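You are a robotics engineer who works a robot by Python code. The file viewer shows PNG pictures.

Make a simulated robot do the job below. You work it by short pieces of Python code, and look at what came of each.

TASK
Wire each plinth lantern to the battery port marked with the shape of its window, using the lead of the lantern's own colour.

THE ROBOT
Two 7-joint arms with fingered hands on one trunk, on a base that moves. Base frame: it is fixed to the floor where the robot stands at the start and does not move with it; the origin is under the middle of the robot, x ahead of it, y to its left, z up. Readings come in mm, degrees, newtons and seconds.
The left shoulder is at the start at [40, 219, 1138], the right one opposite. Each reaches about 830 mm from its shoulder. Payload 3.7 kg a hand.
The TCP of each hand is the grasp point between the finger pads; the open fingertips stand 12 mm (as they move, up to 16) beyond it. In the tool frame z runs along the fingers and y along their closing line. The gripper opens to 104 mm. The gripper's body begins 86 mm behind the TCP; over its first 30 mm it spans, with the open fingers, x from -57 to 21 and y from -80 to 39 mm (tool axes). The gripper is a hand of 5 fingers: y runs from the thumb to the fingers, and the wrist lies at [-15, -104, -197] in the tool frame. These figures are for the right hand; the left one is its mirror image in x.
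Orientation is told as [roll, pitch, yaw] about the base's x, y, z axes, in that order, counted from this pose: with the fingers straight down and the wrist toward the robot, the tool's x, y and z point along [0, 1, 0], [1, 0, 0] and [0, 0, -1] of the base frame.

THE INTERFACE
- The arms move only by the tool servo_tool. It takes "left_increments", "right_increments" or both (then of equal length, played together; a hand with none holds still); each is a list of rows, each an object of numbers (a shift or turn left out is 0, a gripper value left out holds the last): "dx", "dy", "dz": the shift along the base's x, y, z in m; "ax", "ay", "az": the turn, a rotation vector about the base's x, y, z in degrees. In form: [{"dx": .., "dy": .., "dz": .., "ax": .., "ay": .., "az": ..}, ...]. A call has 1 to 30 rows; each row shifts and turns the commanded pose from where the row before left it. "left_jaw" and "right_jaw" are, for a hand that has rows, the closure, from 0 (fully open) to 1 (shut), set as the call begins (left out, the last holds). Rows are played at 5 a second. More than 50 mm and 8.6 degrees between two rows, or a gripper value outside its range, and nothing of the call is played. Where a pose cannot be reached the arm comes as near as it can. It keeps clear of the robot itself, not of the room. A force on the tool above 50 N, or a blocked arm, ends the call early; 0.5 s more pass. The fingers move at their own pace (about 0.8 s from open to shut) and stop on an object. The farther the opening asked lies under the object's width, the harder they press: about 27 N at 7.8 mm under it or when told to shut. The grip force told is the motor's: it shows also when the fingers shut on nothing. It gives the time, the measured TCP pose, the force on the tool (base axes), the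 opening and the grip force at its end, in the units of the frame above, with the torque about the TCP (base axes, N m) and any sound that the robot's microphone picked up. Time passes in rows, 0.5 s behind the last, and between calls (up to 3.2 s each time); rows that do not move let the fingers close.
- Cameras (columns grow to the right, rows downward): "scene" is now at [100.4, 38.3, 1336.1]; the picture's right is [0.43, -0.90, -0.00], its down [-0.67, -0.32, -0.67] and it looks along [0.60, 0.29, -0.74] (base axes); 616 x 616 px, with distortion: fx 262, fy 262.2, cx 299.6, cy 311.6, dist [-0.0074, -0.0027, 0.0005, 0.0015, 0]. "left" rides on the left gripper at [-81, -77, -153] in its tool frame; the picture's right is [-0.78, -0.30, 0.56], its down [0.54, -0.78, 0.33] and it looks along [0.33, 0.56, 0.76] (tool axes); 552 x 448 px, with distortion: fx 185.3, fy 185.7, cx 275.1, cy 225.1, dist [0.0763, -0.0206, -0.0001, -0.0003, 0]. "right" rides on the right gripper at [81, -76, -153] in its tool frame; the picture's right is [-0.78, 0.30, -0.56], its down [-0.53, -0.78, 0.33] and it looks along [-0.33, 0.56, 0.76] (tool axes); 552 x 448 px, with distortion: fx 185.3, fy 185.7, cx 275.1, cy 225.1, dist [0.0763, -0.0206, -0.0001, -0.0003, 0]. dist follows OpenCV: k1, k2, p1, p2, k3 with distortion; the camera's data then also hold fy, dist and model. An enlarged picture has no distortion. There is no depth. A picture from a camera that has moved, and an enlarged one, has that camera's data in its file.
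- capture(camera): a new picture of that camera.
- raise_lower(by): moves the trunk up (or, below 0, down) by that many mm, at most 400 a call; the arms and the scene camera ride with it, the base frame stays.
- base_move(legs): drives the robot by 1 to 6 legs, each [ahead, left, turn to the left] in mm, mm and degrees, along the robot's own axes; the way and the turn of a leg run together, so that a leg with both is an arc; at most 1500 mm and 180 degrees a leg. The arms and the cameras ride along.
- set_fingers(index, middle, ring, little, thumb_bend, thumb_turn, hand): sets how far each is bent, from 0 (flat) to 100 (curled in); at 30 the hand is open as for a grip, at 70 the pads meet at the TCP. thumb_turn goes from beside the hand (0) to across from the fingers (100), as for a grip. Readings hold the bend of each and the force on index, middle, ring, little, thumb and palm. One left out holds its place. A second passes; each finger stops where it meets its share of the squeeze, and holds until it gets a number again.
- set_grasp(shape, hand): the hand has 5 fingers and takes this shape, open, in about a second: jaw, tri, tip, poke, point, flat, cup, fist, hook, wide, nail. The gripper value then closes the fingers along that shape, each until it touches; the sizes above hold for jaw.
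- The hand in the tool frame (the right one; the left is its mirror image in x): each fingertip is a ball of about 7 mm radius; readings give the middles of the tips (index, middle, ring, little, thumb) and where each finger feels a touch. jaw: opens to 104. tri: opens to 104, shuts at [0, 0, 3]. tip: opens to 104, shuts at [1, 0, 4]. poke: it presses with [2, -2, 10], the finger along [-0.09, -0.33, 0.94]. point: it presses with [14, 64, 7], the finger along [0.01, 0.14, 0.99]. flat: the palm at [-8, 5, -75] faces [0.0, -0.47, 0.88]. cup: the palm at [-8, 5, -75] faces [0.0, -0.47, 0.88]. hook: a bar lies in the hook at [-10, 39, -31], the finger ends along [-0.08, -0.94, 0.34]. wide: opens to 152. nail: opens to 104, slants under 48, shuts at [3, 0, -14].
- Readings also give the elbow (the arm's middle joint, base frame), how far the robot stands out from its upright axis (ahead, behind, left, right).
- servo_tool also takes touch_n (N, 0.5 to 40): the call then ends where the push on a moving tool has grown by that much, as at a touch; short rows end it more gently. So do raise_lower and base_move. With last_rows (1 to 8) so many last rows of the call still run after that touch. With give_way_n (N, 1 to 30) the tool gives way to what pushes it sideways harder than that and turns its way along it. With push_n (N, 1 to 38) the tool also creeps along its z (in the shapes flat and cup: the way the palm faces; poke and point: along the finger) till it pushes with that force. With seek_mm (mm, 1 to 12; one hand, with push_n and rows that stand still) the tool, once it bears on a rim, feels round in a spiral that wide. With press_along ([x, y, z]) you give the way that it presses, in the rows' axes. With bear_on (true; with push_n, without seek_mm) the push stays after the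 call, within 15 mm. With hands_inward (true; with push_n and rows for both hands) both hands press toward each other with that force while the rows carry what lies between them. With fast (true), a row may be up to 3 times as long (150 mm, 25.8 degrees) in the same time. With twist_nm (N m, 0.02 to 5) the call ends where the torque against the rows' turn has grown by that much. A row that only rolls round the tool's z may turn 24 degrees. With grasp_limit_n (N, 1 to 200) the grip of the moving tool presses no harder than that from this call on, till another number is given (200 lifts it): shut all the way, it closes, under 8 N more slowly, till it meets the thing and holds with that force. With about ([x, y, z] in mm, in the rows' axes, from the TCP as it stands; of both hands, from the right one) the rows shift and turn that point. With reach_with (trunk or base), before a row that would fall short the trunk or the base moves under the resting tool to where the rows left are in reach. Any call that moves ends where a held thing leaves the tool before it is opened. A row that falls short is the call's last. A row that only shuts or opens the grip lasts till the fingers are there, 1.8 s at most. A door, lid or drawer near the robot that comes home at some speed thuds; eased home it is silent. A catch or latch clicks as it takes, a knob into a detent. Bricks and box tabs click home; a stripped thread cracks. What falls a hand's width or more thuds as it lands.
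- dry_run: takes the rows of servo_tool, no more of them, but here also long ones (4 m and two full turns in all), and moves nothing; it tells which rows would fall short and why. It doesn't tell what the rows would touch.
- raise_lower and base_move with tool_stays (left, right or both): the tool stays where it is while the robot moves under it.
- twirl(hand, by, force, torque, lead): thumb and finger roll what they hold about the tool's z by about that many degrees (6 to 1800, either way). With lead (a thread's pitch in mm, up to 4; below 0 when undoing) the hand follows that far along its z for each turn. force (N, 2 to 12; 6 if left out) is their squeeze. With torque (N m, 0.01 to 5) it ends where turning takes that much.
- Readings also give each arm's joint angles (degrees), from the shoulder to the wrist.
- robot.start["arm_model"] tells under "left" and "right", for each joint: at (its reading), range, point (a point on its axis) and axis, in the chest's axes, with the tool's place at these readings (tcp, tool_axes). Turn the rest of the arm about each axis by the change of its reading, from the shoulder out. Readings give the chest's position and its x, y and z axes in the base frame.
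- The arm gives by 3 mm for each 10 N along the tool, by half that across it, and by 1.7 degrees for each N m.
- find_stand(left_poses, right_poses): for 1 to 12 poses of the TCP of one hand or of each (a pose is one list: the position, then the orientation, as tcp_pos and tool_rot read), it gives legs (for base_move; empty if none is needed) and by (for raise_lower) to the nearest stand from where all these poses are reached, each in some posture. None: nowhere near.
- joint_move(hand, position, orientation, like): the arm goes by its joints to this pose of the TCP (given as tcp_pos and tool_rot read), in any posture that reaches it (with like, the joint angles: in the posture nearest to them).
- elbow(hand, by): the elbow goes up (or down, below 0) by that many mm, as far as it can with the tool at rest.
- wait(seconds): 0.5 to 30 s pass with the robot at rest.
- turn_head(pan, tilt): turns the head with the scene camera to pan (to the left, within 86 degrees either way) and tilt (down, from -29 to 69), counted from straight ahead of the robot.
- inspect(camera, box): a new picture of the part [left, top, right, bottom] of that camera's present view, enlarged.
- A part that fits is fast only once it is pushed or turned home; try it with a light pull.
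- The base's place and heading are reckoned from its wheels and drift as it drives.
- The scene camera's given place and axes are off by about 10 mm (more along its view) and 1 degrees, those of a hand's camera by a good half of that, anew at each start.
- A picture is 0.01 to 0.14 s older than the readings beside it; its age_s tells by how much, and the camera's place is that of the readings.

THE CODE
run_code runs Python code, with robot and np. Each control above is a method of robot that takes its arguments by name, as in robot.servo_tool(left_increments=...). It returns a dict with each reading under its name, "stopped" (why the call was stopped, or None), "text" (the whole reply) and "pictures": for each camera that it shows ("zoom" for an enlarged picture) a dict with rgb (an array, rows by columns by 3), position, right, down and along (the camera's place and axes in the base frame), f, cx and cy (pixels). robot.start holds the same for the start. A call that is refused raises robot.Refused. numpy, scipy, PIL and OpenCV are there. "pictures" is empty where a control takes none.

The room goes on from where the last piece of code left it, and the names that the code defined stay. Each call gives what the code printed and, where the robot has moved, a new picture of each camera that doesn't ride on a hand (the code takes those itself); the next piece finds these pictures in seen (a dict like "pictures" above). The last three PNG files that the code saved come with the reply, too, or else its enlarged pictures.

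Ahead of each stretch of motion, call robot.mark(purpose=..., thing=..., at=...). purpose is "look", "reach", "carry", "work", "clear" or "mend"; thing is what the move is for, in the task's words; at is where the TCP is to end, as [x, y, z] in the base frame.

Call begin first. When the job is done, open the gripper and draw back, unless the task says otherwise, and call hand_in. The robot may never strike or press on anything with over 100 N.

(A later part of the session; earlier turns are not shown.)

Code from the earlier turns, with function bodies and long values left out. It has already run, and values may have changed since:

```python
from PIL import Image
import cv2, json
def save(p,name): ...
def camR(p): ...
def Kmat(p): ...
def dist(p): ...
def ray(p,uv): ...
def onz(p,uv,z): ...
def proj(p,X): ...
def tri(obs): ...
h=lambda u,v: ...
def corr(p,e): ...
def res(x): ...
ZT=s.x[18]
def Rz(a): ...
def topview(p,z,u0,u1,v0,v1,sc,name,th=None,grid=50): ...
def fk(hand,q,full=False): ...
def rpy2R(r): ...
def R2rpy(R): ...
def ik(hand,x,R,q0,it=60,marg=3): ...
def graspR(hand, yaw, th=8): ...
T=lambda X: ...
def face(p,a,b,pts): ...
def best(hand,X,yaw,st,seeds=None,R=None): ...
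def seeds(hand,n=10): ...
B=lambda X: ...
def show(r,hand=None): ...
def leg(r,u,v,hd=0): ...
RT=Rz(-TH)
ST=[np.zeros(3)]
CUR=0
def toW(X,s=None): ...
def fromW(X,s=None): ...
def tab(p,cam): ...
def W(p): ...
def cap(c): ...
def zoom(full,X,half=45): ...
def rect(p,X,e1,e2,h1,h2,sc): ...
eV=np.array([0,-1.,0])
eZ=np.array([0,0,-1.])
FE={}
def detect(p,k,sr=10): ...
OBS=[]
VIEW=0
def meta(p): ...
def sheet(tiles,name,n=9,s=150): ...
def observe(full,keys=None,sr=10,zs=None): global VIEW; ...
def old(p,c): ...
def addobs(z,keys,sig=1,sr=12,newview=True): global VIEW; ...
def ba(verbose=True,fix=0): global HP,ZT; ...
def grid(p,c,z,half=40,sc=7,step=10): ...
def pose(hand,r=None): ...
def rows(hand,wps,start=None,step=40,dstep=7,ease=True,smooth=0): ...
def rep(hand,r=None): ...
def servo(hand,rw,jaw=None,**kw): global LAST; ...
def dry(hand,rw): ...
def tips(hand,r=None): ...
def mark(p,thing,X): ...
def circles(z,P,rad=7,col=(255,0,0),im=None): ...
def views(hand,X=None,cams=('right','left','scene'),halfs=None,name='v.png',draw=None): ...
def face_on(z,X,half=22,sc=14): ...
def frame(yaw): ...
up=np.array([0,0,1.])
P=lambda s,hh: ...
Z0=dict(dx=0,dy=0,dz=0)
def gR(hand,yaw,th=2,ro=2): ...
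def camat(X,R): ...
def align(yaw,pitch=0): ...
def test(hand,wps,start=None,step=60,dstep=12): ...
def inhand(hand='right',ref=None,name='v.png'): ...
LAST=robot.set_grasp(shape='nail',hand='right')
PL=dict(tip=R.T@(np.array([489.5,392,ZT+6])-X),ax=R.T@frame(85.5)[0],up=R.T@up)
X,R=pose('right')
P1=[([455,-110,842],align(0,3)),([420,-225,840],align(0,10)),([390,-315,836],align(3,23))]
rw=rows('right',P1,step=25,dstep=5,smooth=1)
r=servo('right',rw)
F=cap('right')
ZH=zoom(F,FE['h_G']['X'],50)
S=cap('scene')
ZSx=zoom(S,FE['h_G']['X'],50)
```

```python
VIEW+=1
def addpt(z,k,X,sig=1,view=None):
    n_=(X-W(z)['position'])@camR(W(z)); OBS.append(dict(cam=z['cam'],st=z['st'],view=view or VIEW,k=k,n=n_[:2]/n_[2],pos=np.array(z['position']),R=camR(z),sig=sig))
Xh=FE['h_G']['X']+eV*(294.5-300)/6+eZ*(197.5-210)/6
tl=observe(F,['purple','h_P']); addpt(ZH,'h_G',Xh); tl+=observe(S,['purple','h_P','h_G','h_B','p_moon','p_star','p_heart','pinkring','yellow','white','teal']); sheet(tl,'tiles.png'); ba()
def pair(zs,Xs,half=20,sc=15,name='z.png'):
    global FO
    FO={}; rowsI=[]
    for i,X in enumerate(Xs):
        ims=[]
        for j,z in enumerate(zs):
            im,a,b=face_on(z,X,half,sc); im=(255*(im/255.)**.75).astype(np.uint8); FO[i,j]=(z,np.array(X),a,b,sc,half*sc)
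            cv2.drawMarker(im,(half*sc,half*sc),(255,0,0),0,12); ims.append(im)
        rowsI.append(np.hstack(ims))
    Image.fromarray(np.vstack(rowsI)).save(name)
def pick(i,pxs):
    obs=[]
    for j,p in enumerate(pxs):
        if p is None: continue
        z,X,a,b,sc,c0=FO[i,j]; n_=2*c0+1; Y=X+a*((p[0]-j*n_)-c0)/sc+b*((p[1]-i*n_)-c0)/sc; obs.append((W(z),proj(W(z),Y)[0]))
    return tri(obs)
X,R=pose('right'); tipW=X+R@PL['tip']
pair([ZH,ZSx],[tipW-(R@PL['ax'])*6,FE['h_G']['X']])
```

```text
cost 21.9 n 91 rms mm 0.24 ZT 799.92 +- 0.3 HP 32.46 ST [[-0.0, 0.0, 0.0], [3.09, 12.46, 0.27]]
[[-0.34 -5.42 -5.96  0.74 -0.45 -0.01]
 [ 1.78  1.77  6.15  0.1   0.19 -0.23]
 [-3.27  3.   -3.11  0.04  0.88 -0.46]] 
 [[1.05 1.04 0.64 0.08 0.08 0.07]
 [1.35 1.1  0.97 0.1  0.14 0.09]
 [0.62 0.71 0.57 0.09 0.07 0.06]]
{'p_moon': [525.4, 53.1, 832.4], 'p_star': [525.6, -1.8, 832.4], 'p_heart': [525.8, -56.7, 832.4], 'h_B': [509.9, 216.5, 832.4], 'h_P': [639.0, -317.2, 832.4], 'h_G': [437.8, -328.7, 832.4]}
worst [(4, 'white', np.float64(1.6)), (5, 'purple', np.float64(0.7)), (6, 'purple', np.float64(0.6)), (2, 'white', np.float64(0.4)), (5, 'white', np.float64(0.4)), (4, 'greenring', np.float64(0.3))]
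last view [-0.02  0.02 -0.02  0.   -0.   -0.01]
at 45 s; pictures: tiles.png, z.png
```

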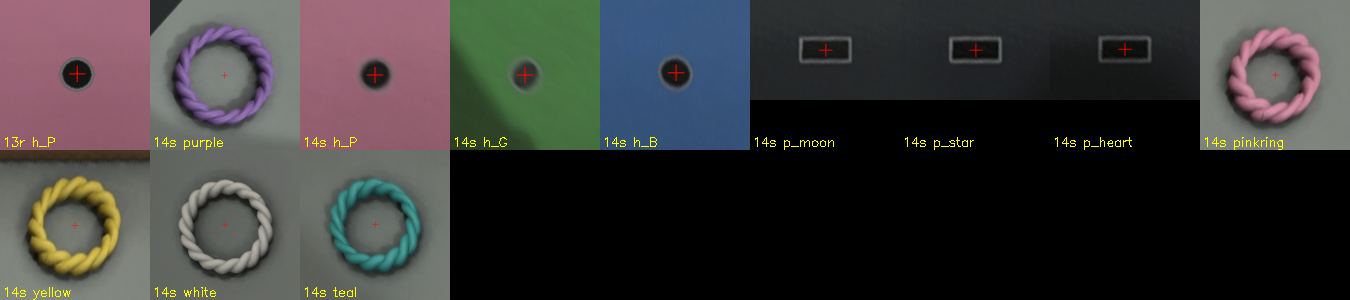

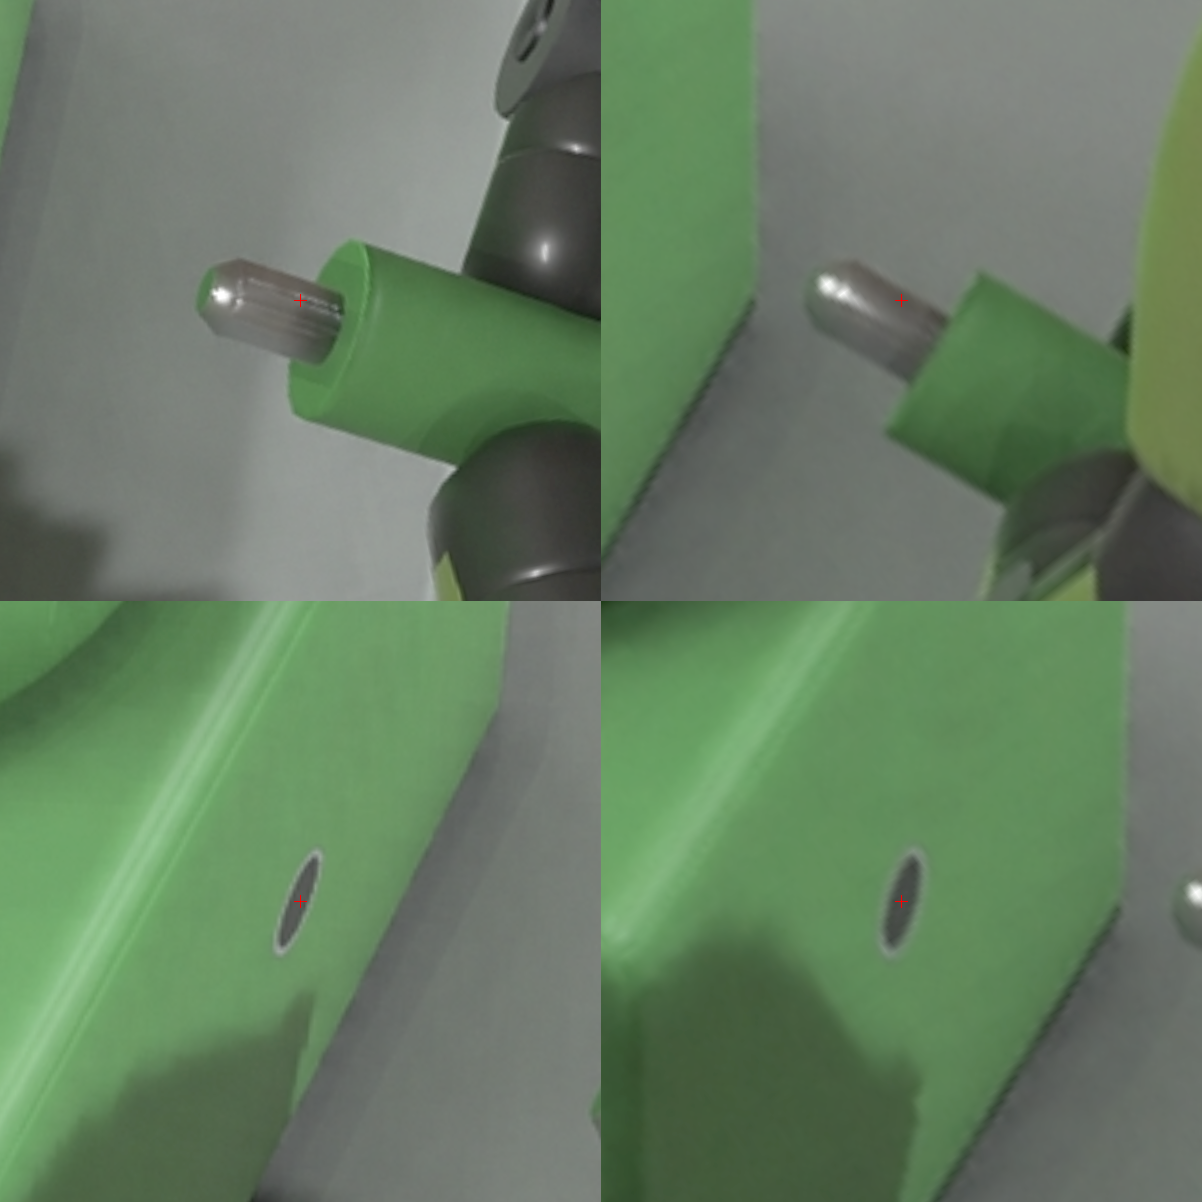

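```python
def pray(i,j,p):
    z,X,a,b,sc,c0=FO[i,j]; n_=2*c0+1; Y=X+a*((p[0]-j*n_)-c0)/sc+b*((p[1]-i*n_)-c0)/sc; d=Y-W(z)['position']; return d/np.linalg.norm(d)
def axis(i,lines):
    N=[]
    for j,(p,q) in lines:
        n_=np.cross(pray(i,j,p),pray(i,j,q)); N.append(n_/np.linalg.norm(n_))
    u_,s_,vt=np.linalg.svd(np.array(N)); a=vt[-1]*np.sign(vt[-1][0]); print('sv',s_,'axis yaw',np.degrees(np.arctan2(a[1],a[0])).round(1),'pitch',np.degrees(np.arcsin(a[2])).round(1)); return a
tp_,e1=pick(0,[(209,292),(817,282)]); sh,e2=pick(0,[(327,327),(933,352)]); hl,e3=pick(1,[(298,902),(903,902)])
print(tp_,e1,'pred',tipW,sh,e2,np.linalg.norm(tp_-sh),hl,e3)
a=axis(0,[(0,((355,240),(600,320))),(0,((298,415),(457,466))),(1,((980,272),(1128,357))),(1,((886,432),(1005,501)))])
d=(tp_-sh)/np.linalg.norm(tp_-sh); print(np.degrees(np.arctan2(d[1],d[0])),np.degrees(np.arcsin(d[2])))
# face direction from the plinth's bottom edge in the hand picture
A=onz(W(ZH),(228*ZH['rgb'].shape[1]/616,598*ZH['rgb'].shape[0]/616),ZT);B_=onz(W(ZH),(369*ZH['rgb'].shape[1]/616,230*ZH['rgb'].shape[0]/616),ZT); print(A,B_,np.degrees(np.arctan2(-(A-B_)[0],(A-B_)[1])))
```

```text
[ 410.33 -312.99  854.82] [0.1, 0.1] pred [ 409.81 -313.05  857.31] [ 402.42 -314.04  850.47] [0.1, 0.1] 9.093138606238572 [ 437.76 -328.65  832.37] [0.1, 0.1]
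sv [1.98 0.31 0.01] axis yaw 0.6 pitch 20.6
7.55360648623213 28.56934696721752
[ 436.73 -285.07  799.92] [ 440.31 -370.57  799.92] 2.398508869364896
at 45 s; pictures: none, as the robot has not moved
```

```python
def vec(yaw,pitch): return Rz(yaw)@np.array([np.cos(np.radians(pitch)),0,np.sin(np.radians(pitch))])
X,R=pose('right'); PL['tip']=R.T@(tp_+[0,0,.3]-X); PL['ax']=R.T@vec(2,21.5); print(PL)
def at(hole,yaw,gap,pitch=0,dv=0,dz=0):
    Rr=align(yaw,pitch); n,l=frame(yaw); return (hole-n*gap+l*dv+up*dz-Rr@PL['tip'],Rr)
hG=FE['h_G']['X']; YG=2.6
P1=[at(hG,YG,14,6,2,3),at(hG,YG,6)]
r=servo('right',rows('right',P1,step=8,dstep=5))
def look2(hole,cams=('right','scene'),hand='right'):
    global ZZ
    X,R=pose(hand); tipW=X+R@PL['tip']; ZZ=[zoom(cap(c),tipW,44 if c!='scene' else 50) for c in cams]; pair(ZZ,[tipW]); print('pred tip',tipW,'rel',tipW-hole)
look2(hG)
```

```text
{'tip': array([27.65, -2.24, -9.47]), 'ax': array([ 0.99, -0.01,  0.11]), 'up': array([ 0.09,  0.01, -1.  ])}
t 47.4 stop None | right X [ 406.01 -332.61  821.1 ] yaw 2.3 lean 6.3 roll -0.1 F [0.   0.63 0.4 ] open 7.8 grip 12.5
   q [93.6, 96.5, -117.3, 111.0, -137.8, 76.2, -61.4] elbow [ 102. -289. 1129.] ff [10.9, 0.1, 0.1, 0.1, 10.9, 0.1]
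    ["right joints allow a turn about the tool's z of: [270.0, -70.0]", 'right_touch: [[2.5, 5.8, -13.5], -, -, -, [3.2, -6.9, -13.3]]']
pred tip [ 432.35 -329.32  833.55] rel [-5.45 -0.6   1.17]
at 47 s; pictures: scene, z.png
```

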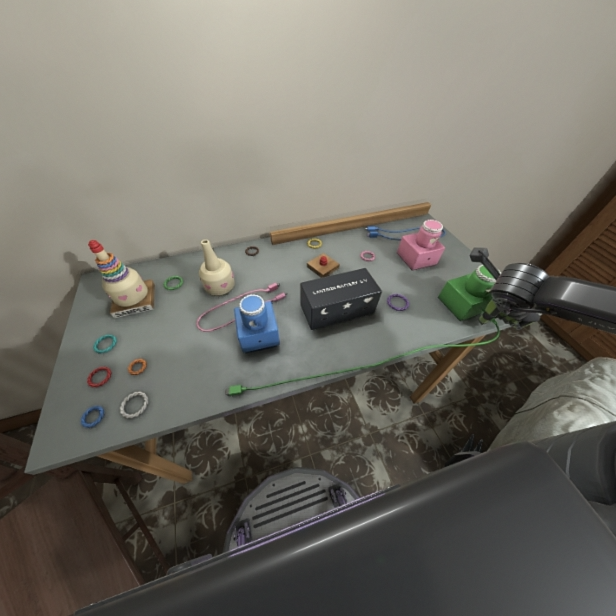

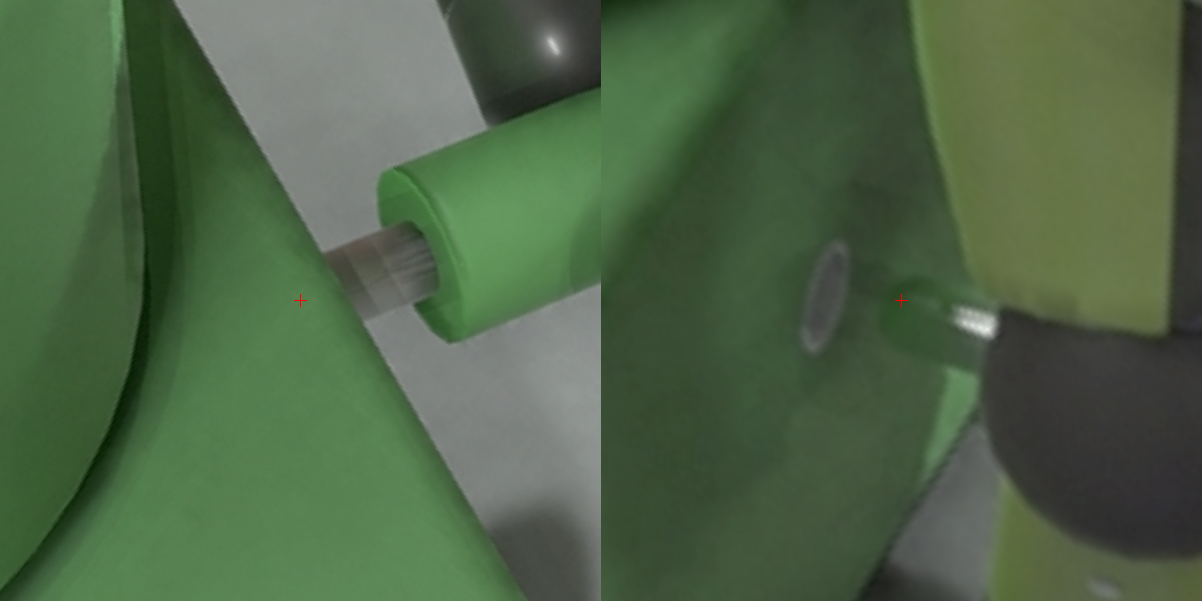

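```python
def line(d,nrows):
    w=RT.T@Rz(-ST[CUR][2])@np.array(d,float)/1000/nrows; return [dict(dx=float(w[0]),dy=float(w[1]),dz=float(w[2]))]*nrows
def rel(hole,hand='right'):
    X,R=pose(hand); d=X+R@PL['tip']-hole; print('   tip - hole',d,'moment',T(LAST[hand+'_moment']))
n,l=frame(YG); mark('work','green lead, round plug into the green lantern',at(hG,YG,-9)[0])
r=servo('right',line(n*3+l*.5-up*.2,1)+line(n*12,8),touch_n=4); rel(hG); look2(hG)
```

```text
t 49.4 stop stopped in row 8 (right hand): the force on the tool changed by as much as was asked; the commanded pose now lies on the row's line, as far along as the tool got | right X [ 413.67 -331.5   820.2 ] yaw 2.2 lean 6.4 roll -0.1 F [-2.15 -0.43 -0.1 ] open 7.8 grip 12.0
   q [93.3, 95.1, -117.0, 109.9, -137.3, 76.1, -61.0] elbow [ 109. -287. 1130.] ff [11.7, 0.0, 0.0, 0.0, 11.3, 0.0]
    ["right joints allow a turn about the tool's z of: [270.0, -70.0]", "stopped in row 8 (right hand): the force on the tool changed by as much as was asked; the commanded pose now lies on the row's line, as far along as the tool got", 'right_touch: [[3.2, 5.9, -12.6], -, -, -, [1.8, -6.9, -13.9]]']
   tip - hole [2.19 0.47 0.32] moment [ 0.04 -0.01  0.01]
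pred tip [ 439.99 -328.26  832.7 ] rel [2.19 0.47 0.32]
at 49 s; pictures: scene, z.png
```

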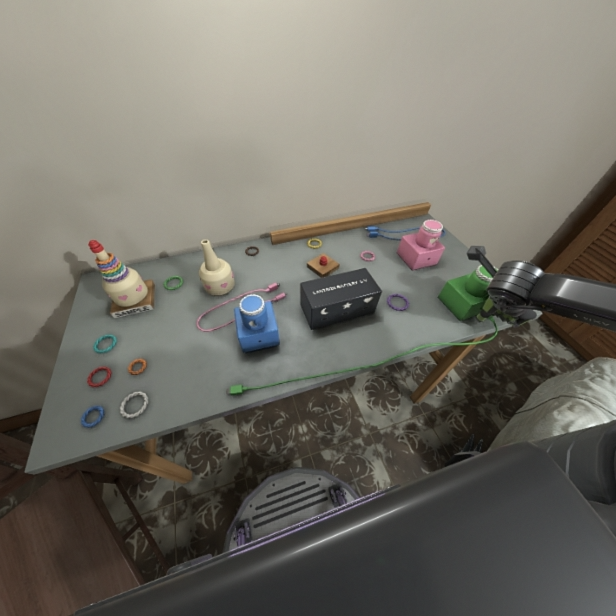

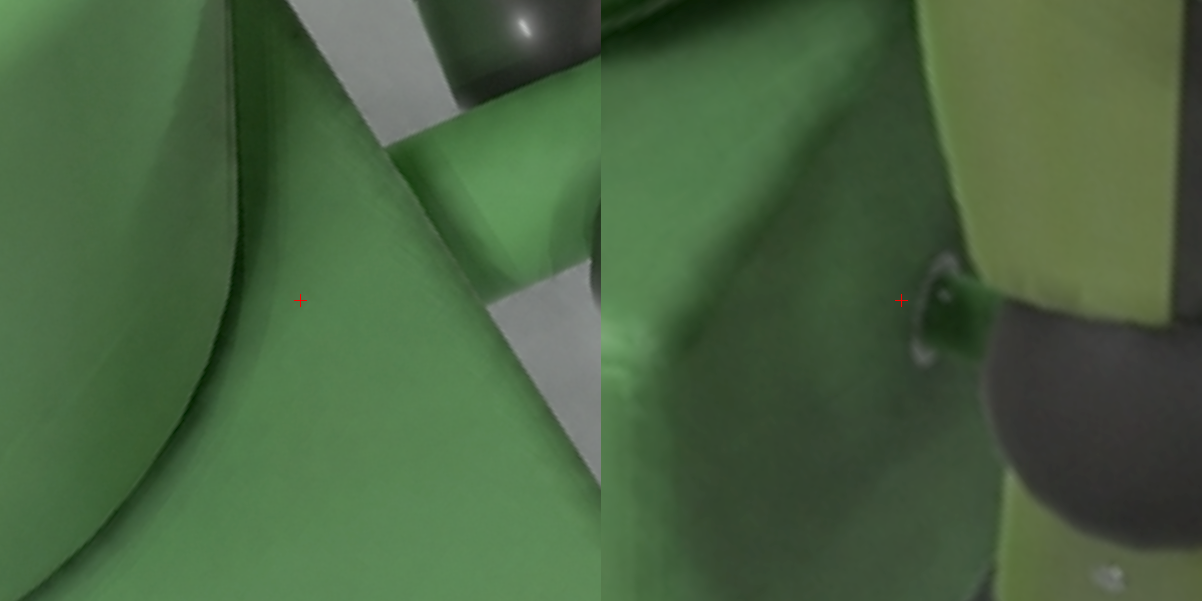

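```python
r=servo('right',line(n*9,9),touch_n=8,jaw=1.0,grasp_limit_n=16); rel(hG); look2(hG)
S=cap('scene'); z=zoom(S,hG+[30,0,10],50); w=W(z); im=np.ascontiguousarray(z['rgb']).copy()
for P_ in [[436.73,-285.07,ZT],hG]: cv2.drawMarker(im,tuple(int(round(v)) for v in proj(w,P_)[0]),(255,0,0),0,10)
Image.fromarray(im).save('s.png')
```

```text
t 51.9 stop stopped in row 9 (right hand): the force on the tool changed by as much as was asked; the commanded pose now lies on the row's line, as far along as the tool got | right X [ 417.21 -332.91  819.1 ] yaw 2.0 lean 6.4 roll -0.1 F [-5.09 -0.07 -0.1 ] open 7.2 grip 16.5
   q [93.0, 94.3, -116.7, 109.2, -136.9, 76.2, -60.7] elbow [ 114. -289. 1130.] ff [13.5, 0.1, 0.1, 0.0, 13.5, 0.0]
    ["right joints allow a turn about the tool's z of: [270.0, -70.0]", "stopped in row 9 (right hand): the force on the tool changed by as much as was asked; the commanded pose now lies on the row's line, as far along as the tool got", 'right_touch: [[3.3, 5.5, -12.7], -, -, -, [1.7, -7.2, -15.8]]']
   tip - hole [ 5.74 -1.03 -0.78] moment [-0.01 -0.1   0.01]
pred tip [ 443.54 -329.75  831.6 ] rel [ 5.74 -1.03 -0.78]
at 52 s; pictures: scene, z.png, s.png
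```

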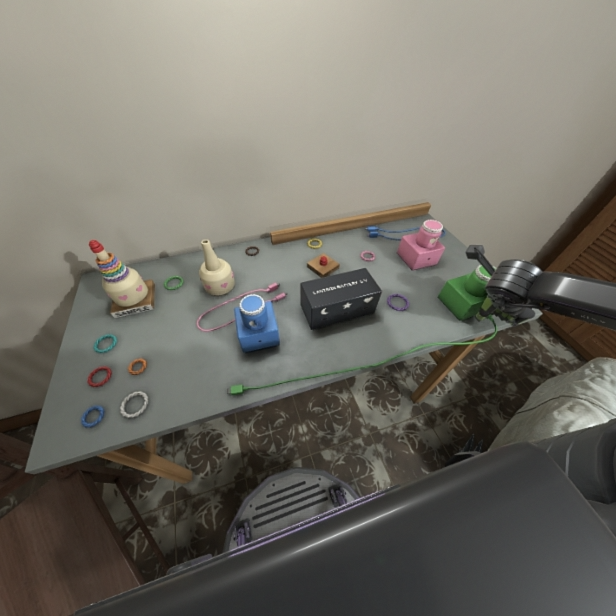

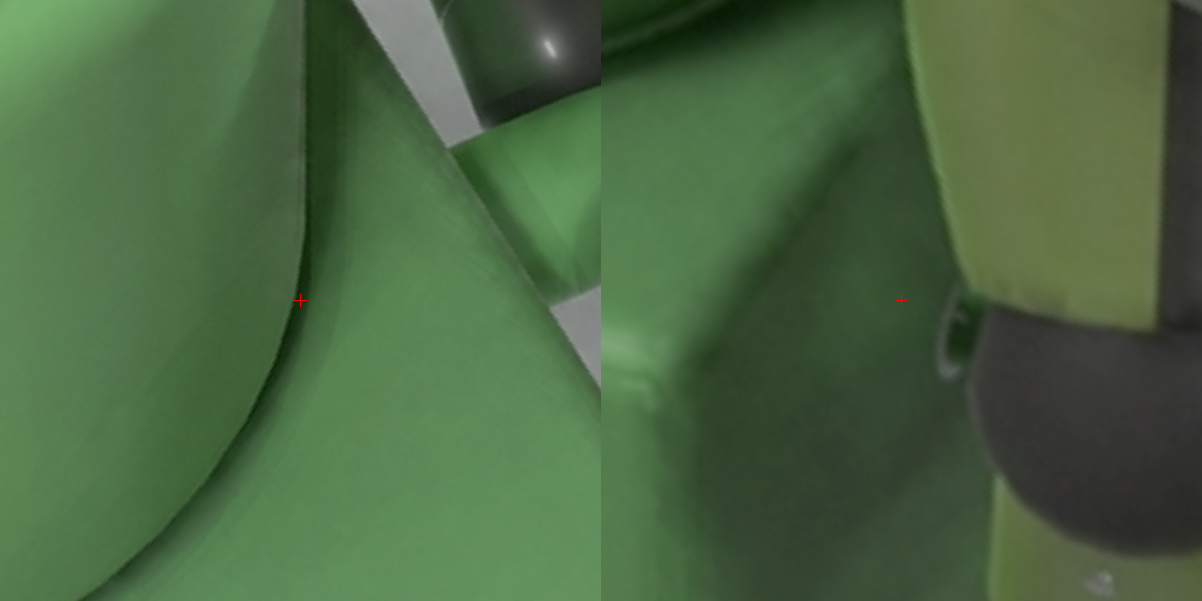

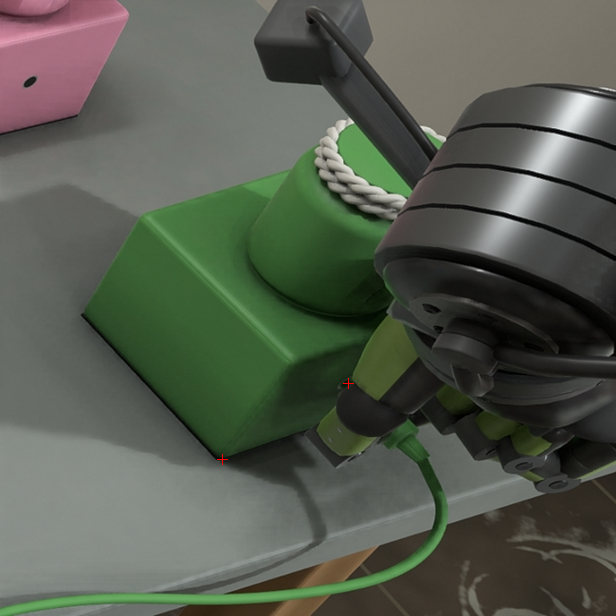

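```python
def bdir(n): return [float(v) for v in RT.T@Rz(-ST[CUR][2])@n]
r=servo('right',[Z0]*5,push_n=14,seek_mm=2.5,press_along=bdir(n)); rel(hG); look2(hG); print(r['right_fingertips'])
S=cap('scene'); z=zoom(S,hG+[30,0,10],50); w=W(z); im=np.ascontiguousarray(z['rgb']).copy()
for P_ in [[436.73,-285.07,ZT],hG]: cv2.drawMarker(im,tuple(int(round(v)) for v in proj(w,P_)[0]),(255,0,0),0,10)
Image.fromarray(im).save('s.png')
```

```text
t 75.4 stop None | right X [ 469.05 -330.05  820.9 ] yaw 1.8 lean 11.6 roll -0.3 F [-7.31 -0.07  0.2 ] open 7.6 grip 16.1
   q [88.3, 87.4, -112.2, 102.9, -136.3, 72.0, -56.1] elbow [ 152. -285. 1129.] ff [13.5, 0.0, 0.0, 0.0, 13.4, 0.0]
    ["right joints allow a turn about the tool's z of: [270.0, -70.0]", 'the right tool went since the first touch: [49.7, 18.8, 1.0]', 'heard: snap', 'left_mean force: [0.02, -0.01, 0.01]', 'right_mean force: [-5.94, -1.4, 0.63]', 'right_touch: [[2.9, 6.7, -13.0], -, -, -, [3.7, -7.1, -14.3]]']
   tip - hole [56.36  1.64  3.37] moment [ 0.03 -0.09 -0.02]
pred tip [ 494.15 -327.08  835.75] rel [56.36  1.64  3.37]
[[3.7, 10.3, -13.7], [-7.5, -3.0, -59.4], [-25.1, -3.8, -65.0], [-37.2, -5.3, -70.6], [2.4, -11.7, -15.0]]
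at 75 s; pictures: scene, z.png, s.png
```

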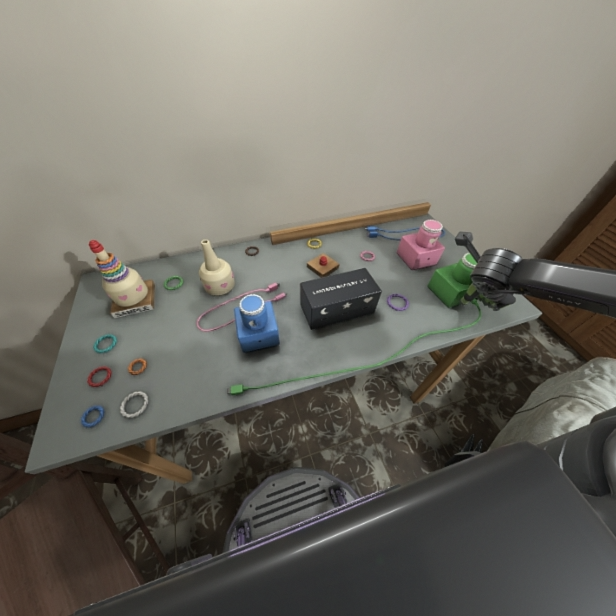

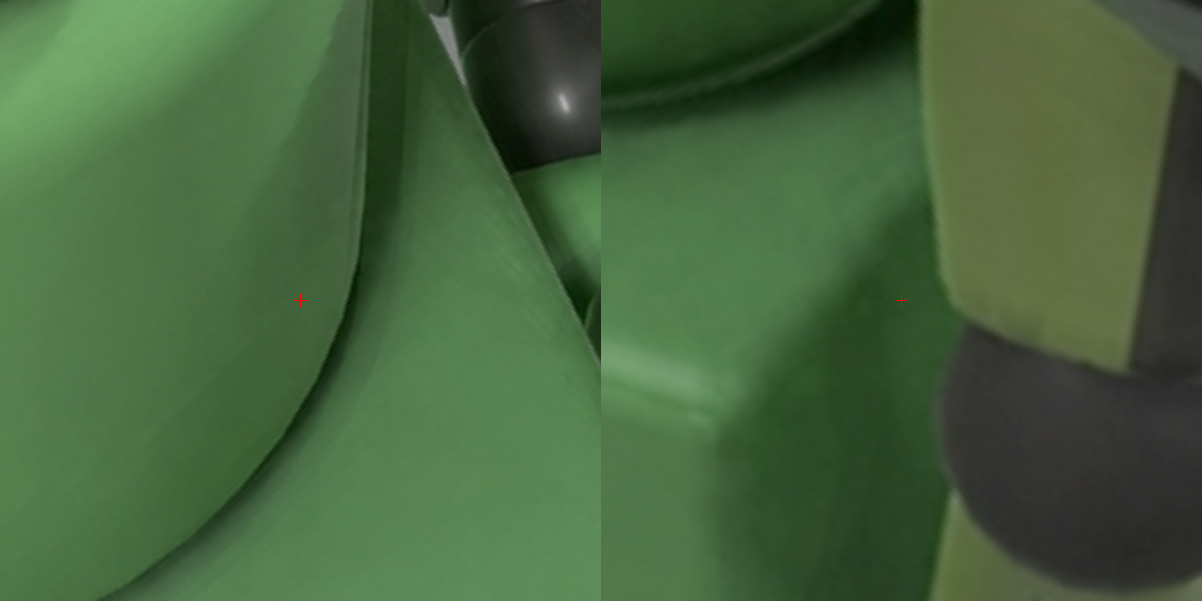

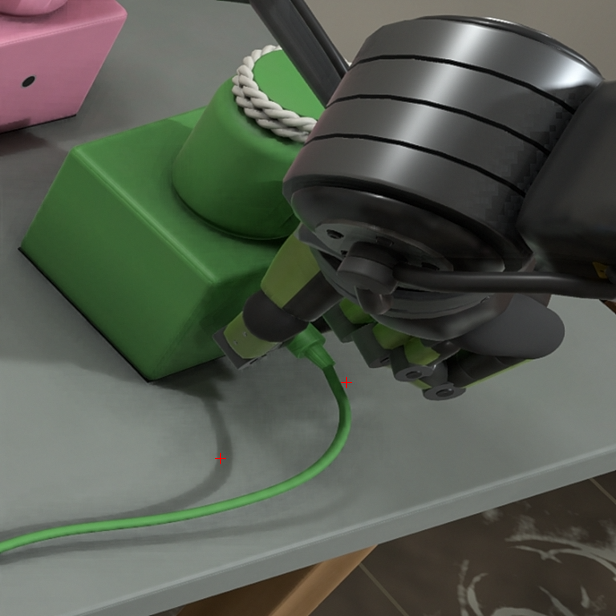

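```python
A1=onz(w,(150,380),ZT); A2=onz(w,(19,247),ZT); print(A1,A2,'yaw',np.degrees(np.arctan2((A2-A1)[1],(A2-A1)[0])),np.linalg.norm(A2-A1))
mark('work','green lead, round plug: light pull',pose('right')[0]-n*6)
r=servo('right',line(-n*3,2)+[Z0]*2); rel(hG)
r=servo('right',line(-n*2.5,3)+[Z0]*2); rel(hG); look2(hG)
```

```text
[ 481.41 -284.33  799.92] [ 568.14 -277.82  799.92] yaw 4.289111121587274 86.97813352721857
t 76.3 stop None | right X [ 469.24 -329.8   821.7 ] yaw 1.9 lean 11.7 roll -0.3 F [-1.74 -0.47 -0.9 ] open 7.5 grip 16.4
   q [88.2, 87.8, -112.1, 103.3, -136.5, 71.9, -56.2] elbow [ 149. -285. 1130.] ff [13.8, 0.1, 0.0, 0.1, 12.8, 0.1]
    ["right joints allow a turn about the tool's z of: [270.0, -70.0]", 'left_mean force: [0.24, 0.15, -0.08]', 'right_mean force: [-1.78, -1.08, -0.39]', 'right_touch: [[3.2, 6.3, -13.2], -, -, -, [2.9, -7.0, -14.3]]']
   tip - hole [56.51  1.94  4.21] moment [-0.01 -0.03 -0.01]
t 77.4 stop None | right X [ 467.19 -329.    822.3 ] yaw 2.0 lean 11.5 roll -0.4 F [ 0.98 -0.54 -0.1 ] open 7.4 grip 15.9
   q [88.2, 88.2, -112.0, 103.7, -136.6, 72.0, -56.4] elbow [ 145. -283. 1130.] ff [14.0, 0.1, 0.1, 0.0, 12.7, 0.0]
    ["right joints allow a turn about the tool's z of: [270.0, -70.0]", 'left_mean force: [0.19, -0.14, -0.39]', 'right_mean force: [2.59, -0.02, 0.03]', 'right_touch: [[2.9, 6.0, -13.4], -, -, -, [3.9, -6.8, -14.3]]']
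   tip - hole [54.51  2.76  4.73] moment [0.01 0.04 0.06]
pred tip [ 492.31 -325.97  837.11] rel [54.51  2.76  4.73]
at 77 s; pictures: scene, z.png
```

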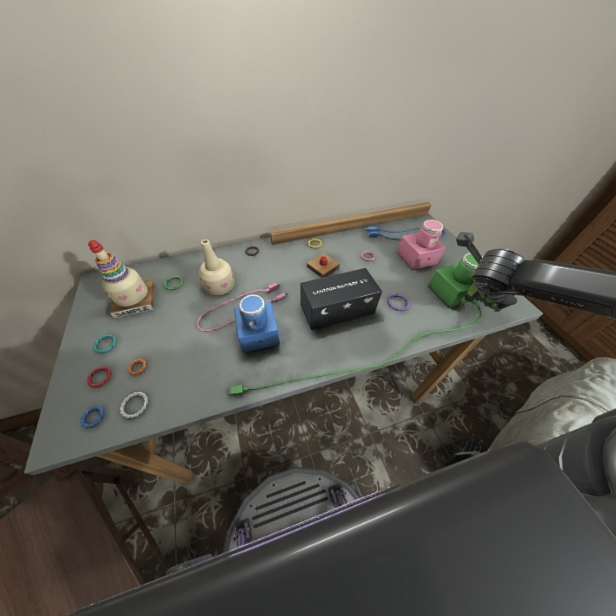

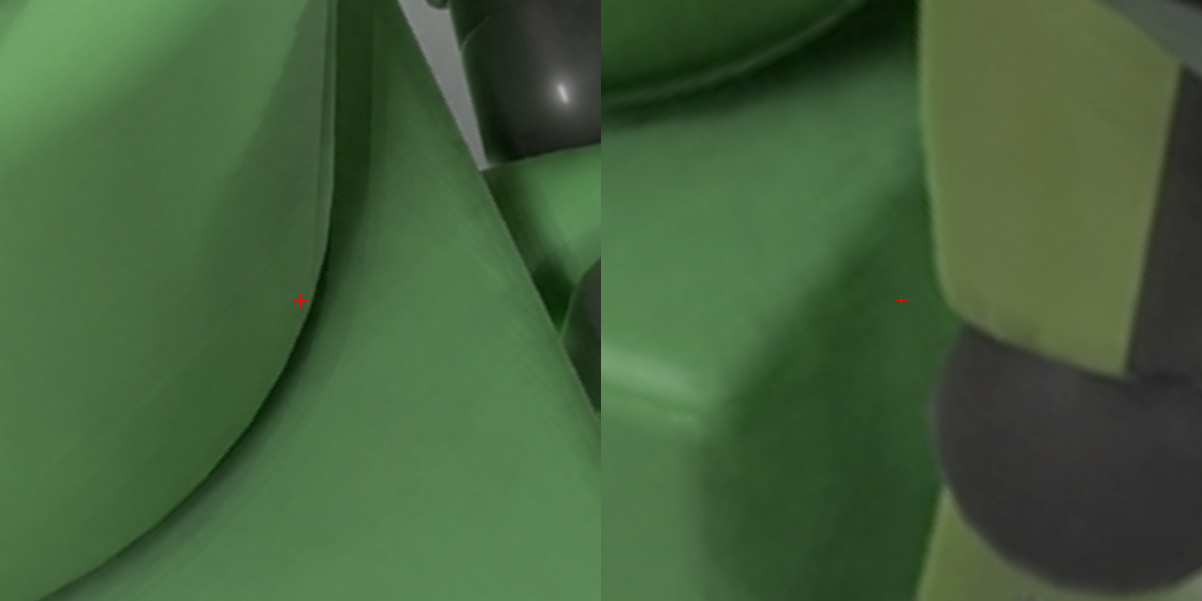

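```python
X,R=pose('right'); n,l=frame(4.0); wall=np.array([481.41,-284.33,0])-l*43.3; print(wall)
Rg=gR('right',4,25,0); tgt=wall-n*12+up*(ZT+66)
mark('mend','green lantern, back to its place',wall+n*11+up*(ZT+48))
rw=[Z0]*2+rows('right',[(X+[-4,0,18],None),(tgt,Rg)],step=9,dstep=4)
r=servo('right',rw,jaw=0.0); print(r['right_fingertips'],tips('right')[[0,4]])
F=cap('right'); S=cap('scene'); Pq=wall+up*(ZT+35); za=zoom(F,Pq+n*10,85); zb_=zoom(S,Pq,50)
ims=[]
for z in (za,zb_):
    im=circles(z,tips('right')[[0,4]])
    for s_ in (-43.3,43.3):
        for hh in (0,62): cv2.drawMarker(im,tuple(int(round(v)) for v in proj(W(z),wall+l*s_+up*(ZT+hh))[0]),(255,255,0),0,10)
    ims.append(cv2.resize(im,(700,700)))
Image.fromarray(np.hstack(ims)).save('v.png')
```

```text
[ 484.43 -327.52    0.  ]
t 81.0 stop None | right X [ 471.74 -328.32  865.4 ] yaw 4.2 lean 25.4 roll 0.2 F [-0.51  0.07  0.2 ] open 104.2 grip 0.1
   q [89.2, 97.6, -109.0, 112.1, -144.7, 64.6, -51.3] elbow [  96. -285. 1134.] ff [0.0, 0.0, 0.1, 0.0, 0.0, 0.1]
    ["right joints allow a turn about the tool's z of: [360.0, -180.0]"]
[[0.1, 58.8, 1.6], [-8.9, -5.2, -47.7], [-24.8, -7.1, -54.6], [-35.7, -8.5, -62.1], [-0.2, -60.8, 2.2]] [[ 476.76 -386.91  864.2 ]
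 [ 468.12 -267.63  863.11]]
at 81 s; pictures: scene, v.png
```

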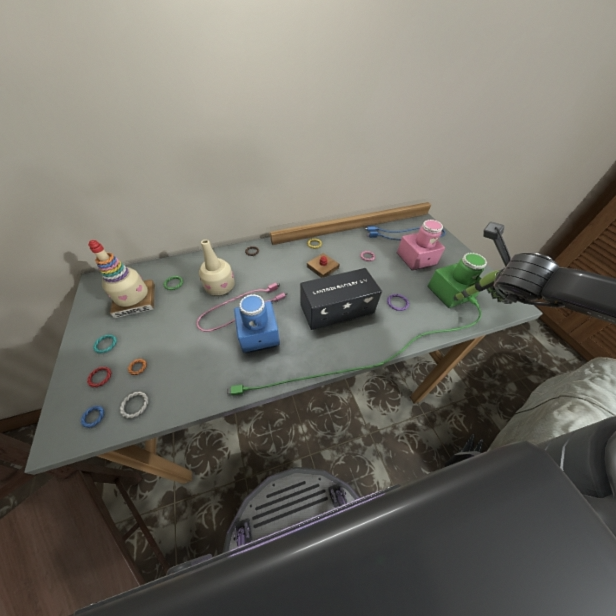

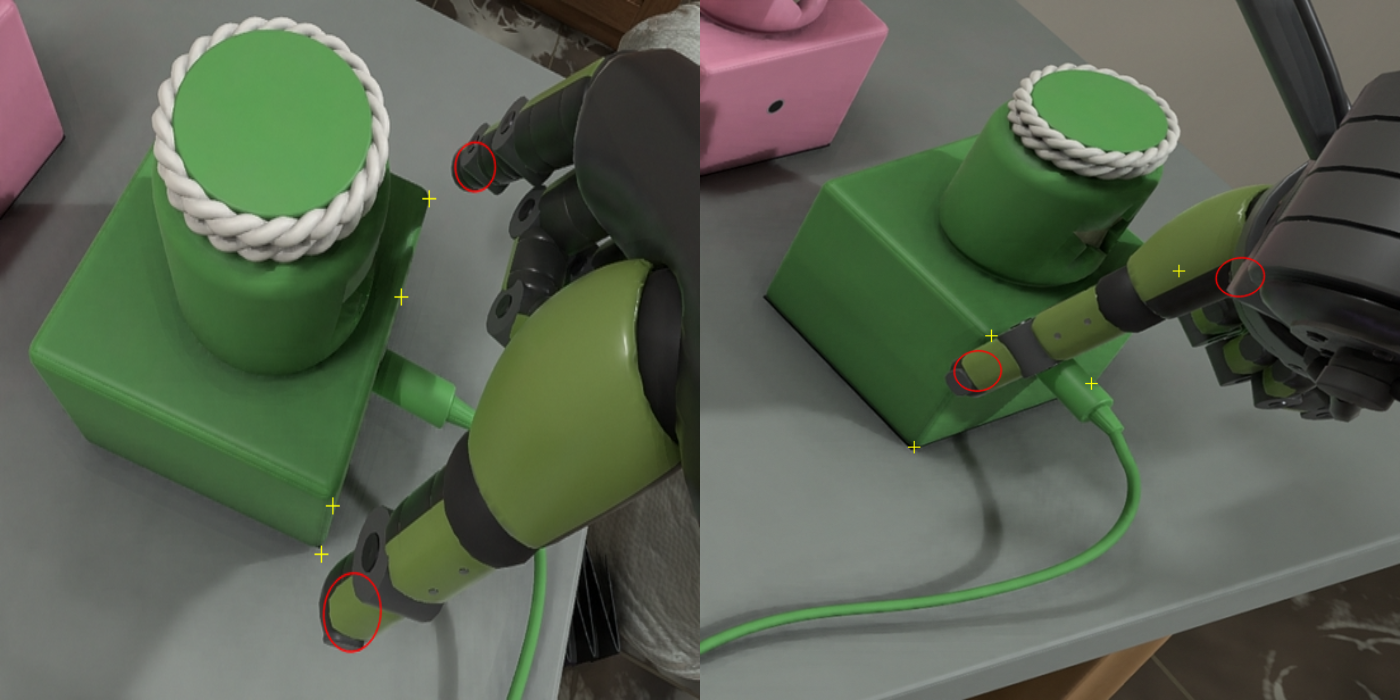

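```python
g=wall+n*12+up*(ZT+49)
r=servo('right',rows('right',[(g,Rg)],step=7),touch_n=4)
r=servo('right',[Z0]*3,jaw=0.45,grasp_limit_n=16)
```

```text
t 83.0 stop None | right X [ 495.69 -326.17  848.8 ] yaw 3.6 lean 25.0 roll -0.1 F [-0.31  0.63  0.  ] open 96.9 grip 0.0
   q [87.6, 91.8, -109.9, 106.9, -144.3, 63.6, -48.4] elbow [ 125. -289. 1132.] ff [0.0, 0.0, 0.0, 0.1, 0.4, 0.0]
    ["right joints allow a turn about the tool's z of: [360.0, -100.0]", 'right_touch: [-, -, -, -, [1.2, -45.9, -16.3]]']
t 84.7 stop None | right X [ 495.46 -328.1   849.  ] yaw 3.6 lean 24.8 roll -0.1 F [-1.14 -0.88  0.9 ] open 84.8 grip 16.3
   q [87.7, 91.8, -109.9, 106.8, -144.2, 63.6, -48.5] elbow [ 125. -289. 1132.] ff [21.5, 0.1, 0.0, 0.0, 18.9, 0.0]
    ["right joints allow a turn about the tool's z of: [360.0, -100.0]", 'left_mean force: [0.02, -0.01, -0.02]', 'right_mean force: [0.18, -0.76, 0.5]', 'right_touch: [[1.3, 45.0, -17.3], -, -, -, [-0.3, -44.9, -17.2]]']
at 85 s; pictures: scene
```

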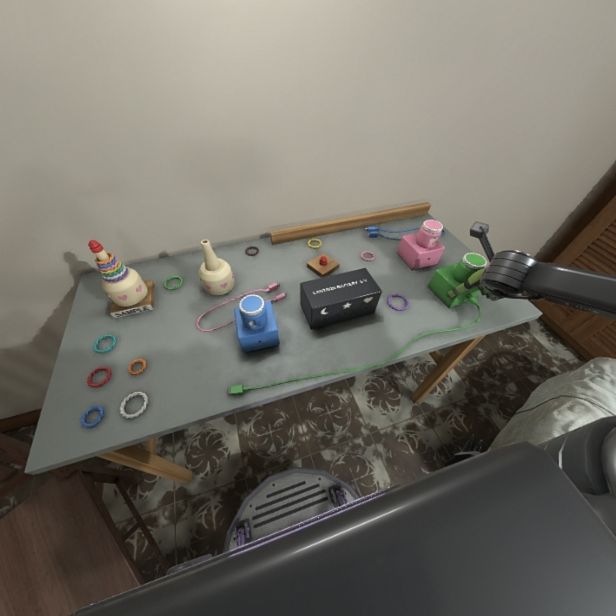

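```python
d=np.array([437.8-484.4,-328.7+327.5,0.5])
r=servo('right',line(d*.12,2)+line(d*.76,6)+line(d*.16,2)+[Z0]); print(r['right_fingertips'])
S=cap('scene'); z=zoom(S,hG+[10,0,10],50); w=W(z); im=np.ascontiguousarray(z['rgb']).copy()
for P_ in [[436.73,-285.07,ZT],hG]: cv2.drawMarker(im,tuple(int(round(v)) for v in proj(w,P_)[0]),(255,0,0),0,10)
Image.fromarray(im).save('s.png')
ZU=zoom(S,[430,270,ZT+5],48); Image.fromarray(np.hstack([grid(ZU,(430,275),ZT+5,44,7),ZU['rgb'][:617,:616] if ZU['rgb'].shape[0]>=617 else cv2.resize(ZU['rgb'],(617,617))])).save('gp.png')
```

```text
t 86.9 stop None | right X [ 454.4  -324.99  849.  ] yaw 3.8 lean 25.3 roll -0.3 F [ 7.4  -0.91  0.  ] open 86.5 grip 16.4
   q [85.7, 99.5, -109.5, 113.9, -147.3, 62.5, -48.0] elbow [  84. -286. 1130.] ff [19.1, 0.1, 0.0, 0.0, 18.1, 0.1]
    ["right joints allow a turn about the tool's z of: [360.0, -120.0]", 'right_touch: [[3.6, 44.7, -15.4], -, -, -, [2.3, -45.4, -15.4]]']
[[2.0, 49.5, 3.7], [-7.6, -1.8, -58.8], [-24.9, -3.9, -65.9], [-36.9, -6.3, -71.4], [2.1, -50.8, 2.8]]
at 87 s; pictures: scene, s.png, gp.png
```

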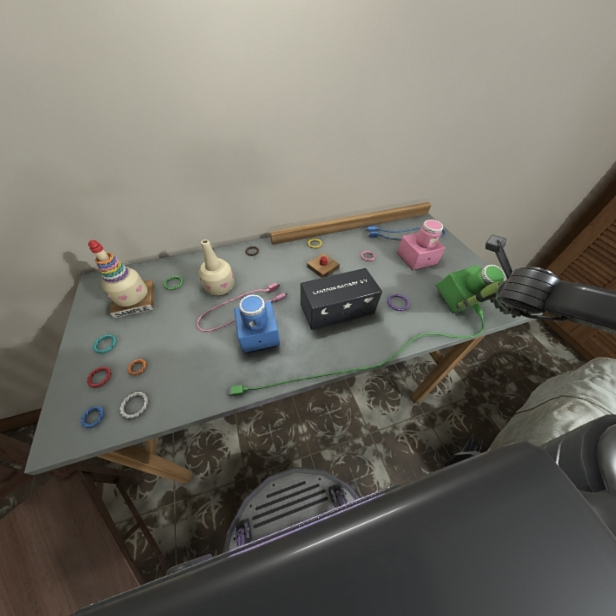

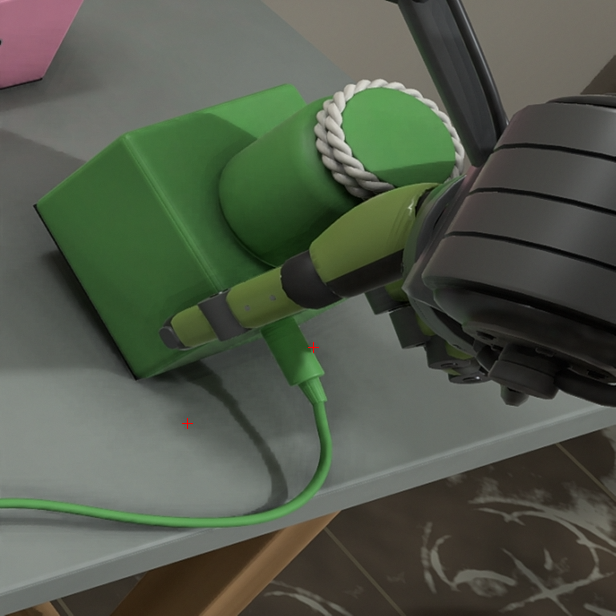

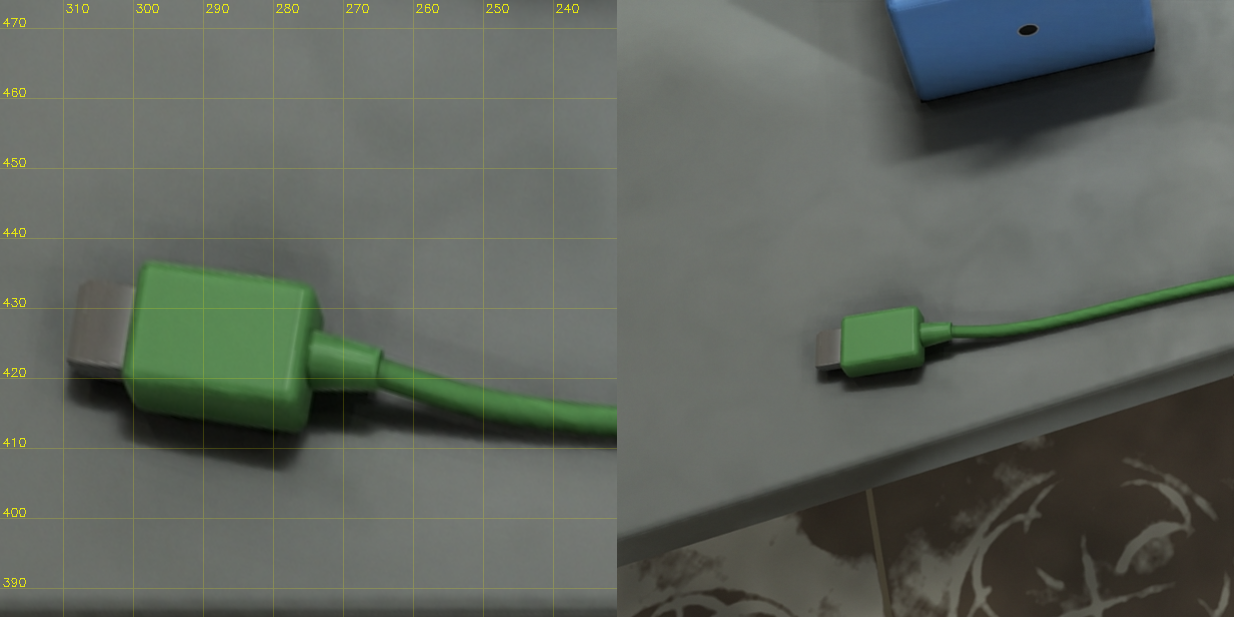

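```python
A1=onz(w,(137,379),ZT); print(A1)
def lantern_check(name='s.png'):
    global w
    S=cap('scene'); z=zoom(S,hG+[10,0,10],50); w=W(z); im=np.ascontiguousarray(z['rgb']).copy()
    for P_ in [[436.73,-285.07,ZT],[436.73+87*np.cos(.042),-285.07+87*np.sin(.042),ZT],hG]: cv2.drawMarker(im,tuple(int(round(v)) for v in proj(w,P_)[0]),(255,0,0),0,10)
    Image.fromarray(im).save(name); return z
X,R=pose('right'); need=495.5-(481.4-A1[0])-X[0]; print(need)
r=servo('right',line([need+3,0,2.5],8)+line([0,0,4],2)+[Z0]); lantern_check()
```

```text
[ 462.65 -280.48  799.92]
22.35343301723441
t 89.4 stop None | right X [ 475.96 -325.21  850.7 ] yaw 3.5 lean 24.4 roll -0.6 F [ 2.28  0.18 -6.4 ] open 85.9 grip 16.0
   q [85.8, 95.5, -107.8, 110.6, -144.3, 64.0, -49.4] elbow [ 103. -285. 1133.] ff [18.4, 0.1, 0.0, 0.0, 19.4, 0.0]
    ["right joints allow a turn about the tool's z of: [360.0, -110.0]", 'right_touch: [[1.9, 43.9, -15.5], -, -, -, [-1.2, -46.0, -5.7]]']
at 89 s; pictures: scene, s.png
```

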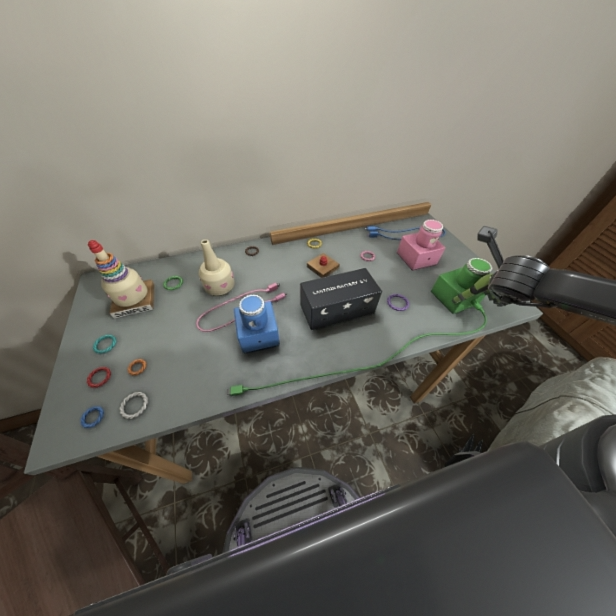

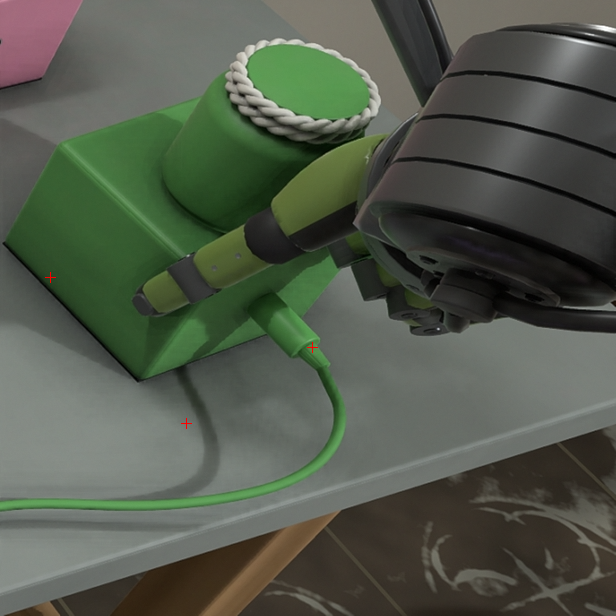

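```python
r=servo('right',line([0,0,3],1)+line([-13,-2,0],4)+[Z0]); z=lantern_check()
```

```text
t 91.7 stop None | right X [ 461.39 -330.84  858.5 ] yaw 3.4 lean 24.7 roll -0.3 F [ 1.71 -0.26 -9.6 ] open 86.4 grip 15.6
   q [86.8, 98.9, -107.1, 113.2, -144.3, 65.0, -51.2] elbow [  91. -286. 1131.] ff [18.6, 0.0, 0.0, 0.1, 19.0, 0.1]
    ["right joints allow a turn about the tool's z of: [360.0, -180.0]", 'right_touch: [[1.2, 43.9, -14.1], -, -, -, [-1.0, -46.0, -7.3]]']
at 92 s; pictures: scene, s.png
```

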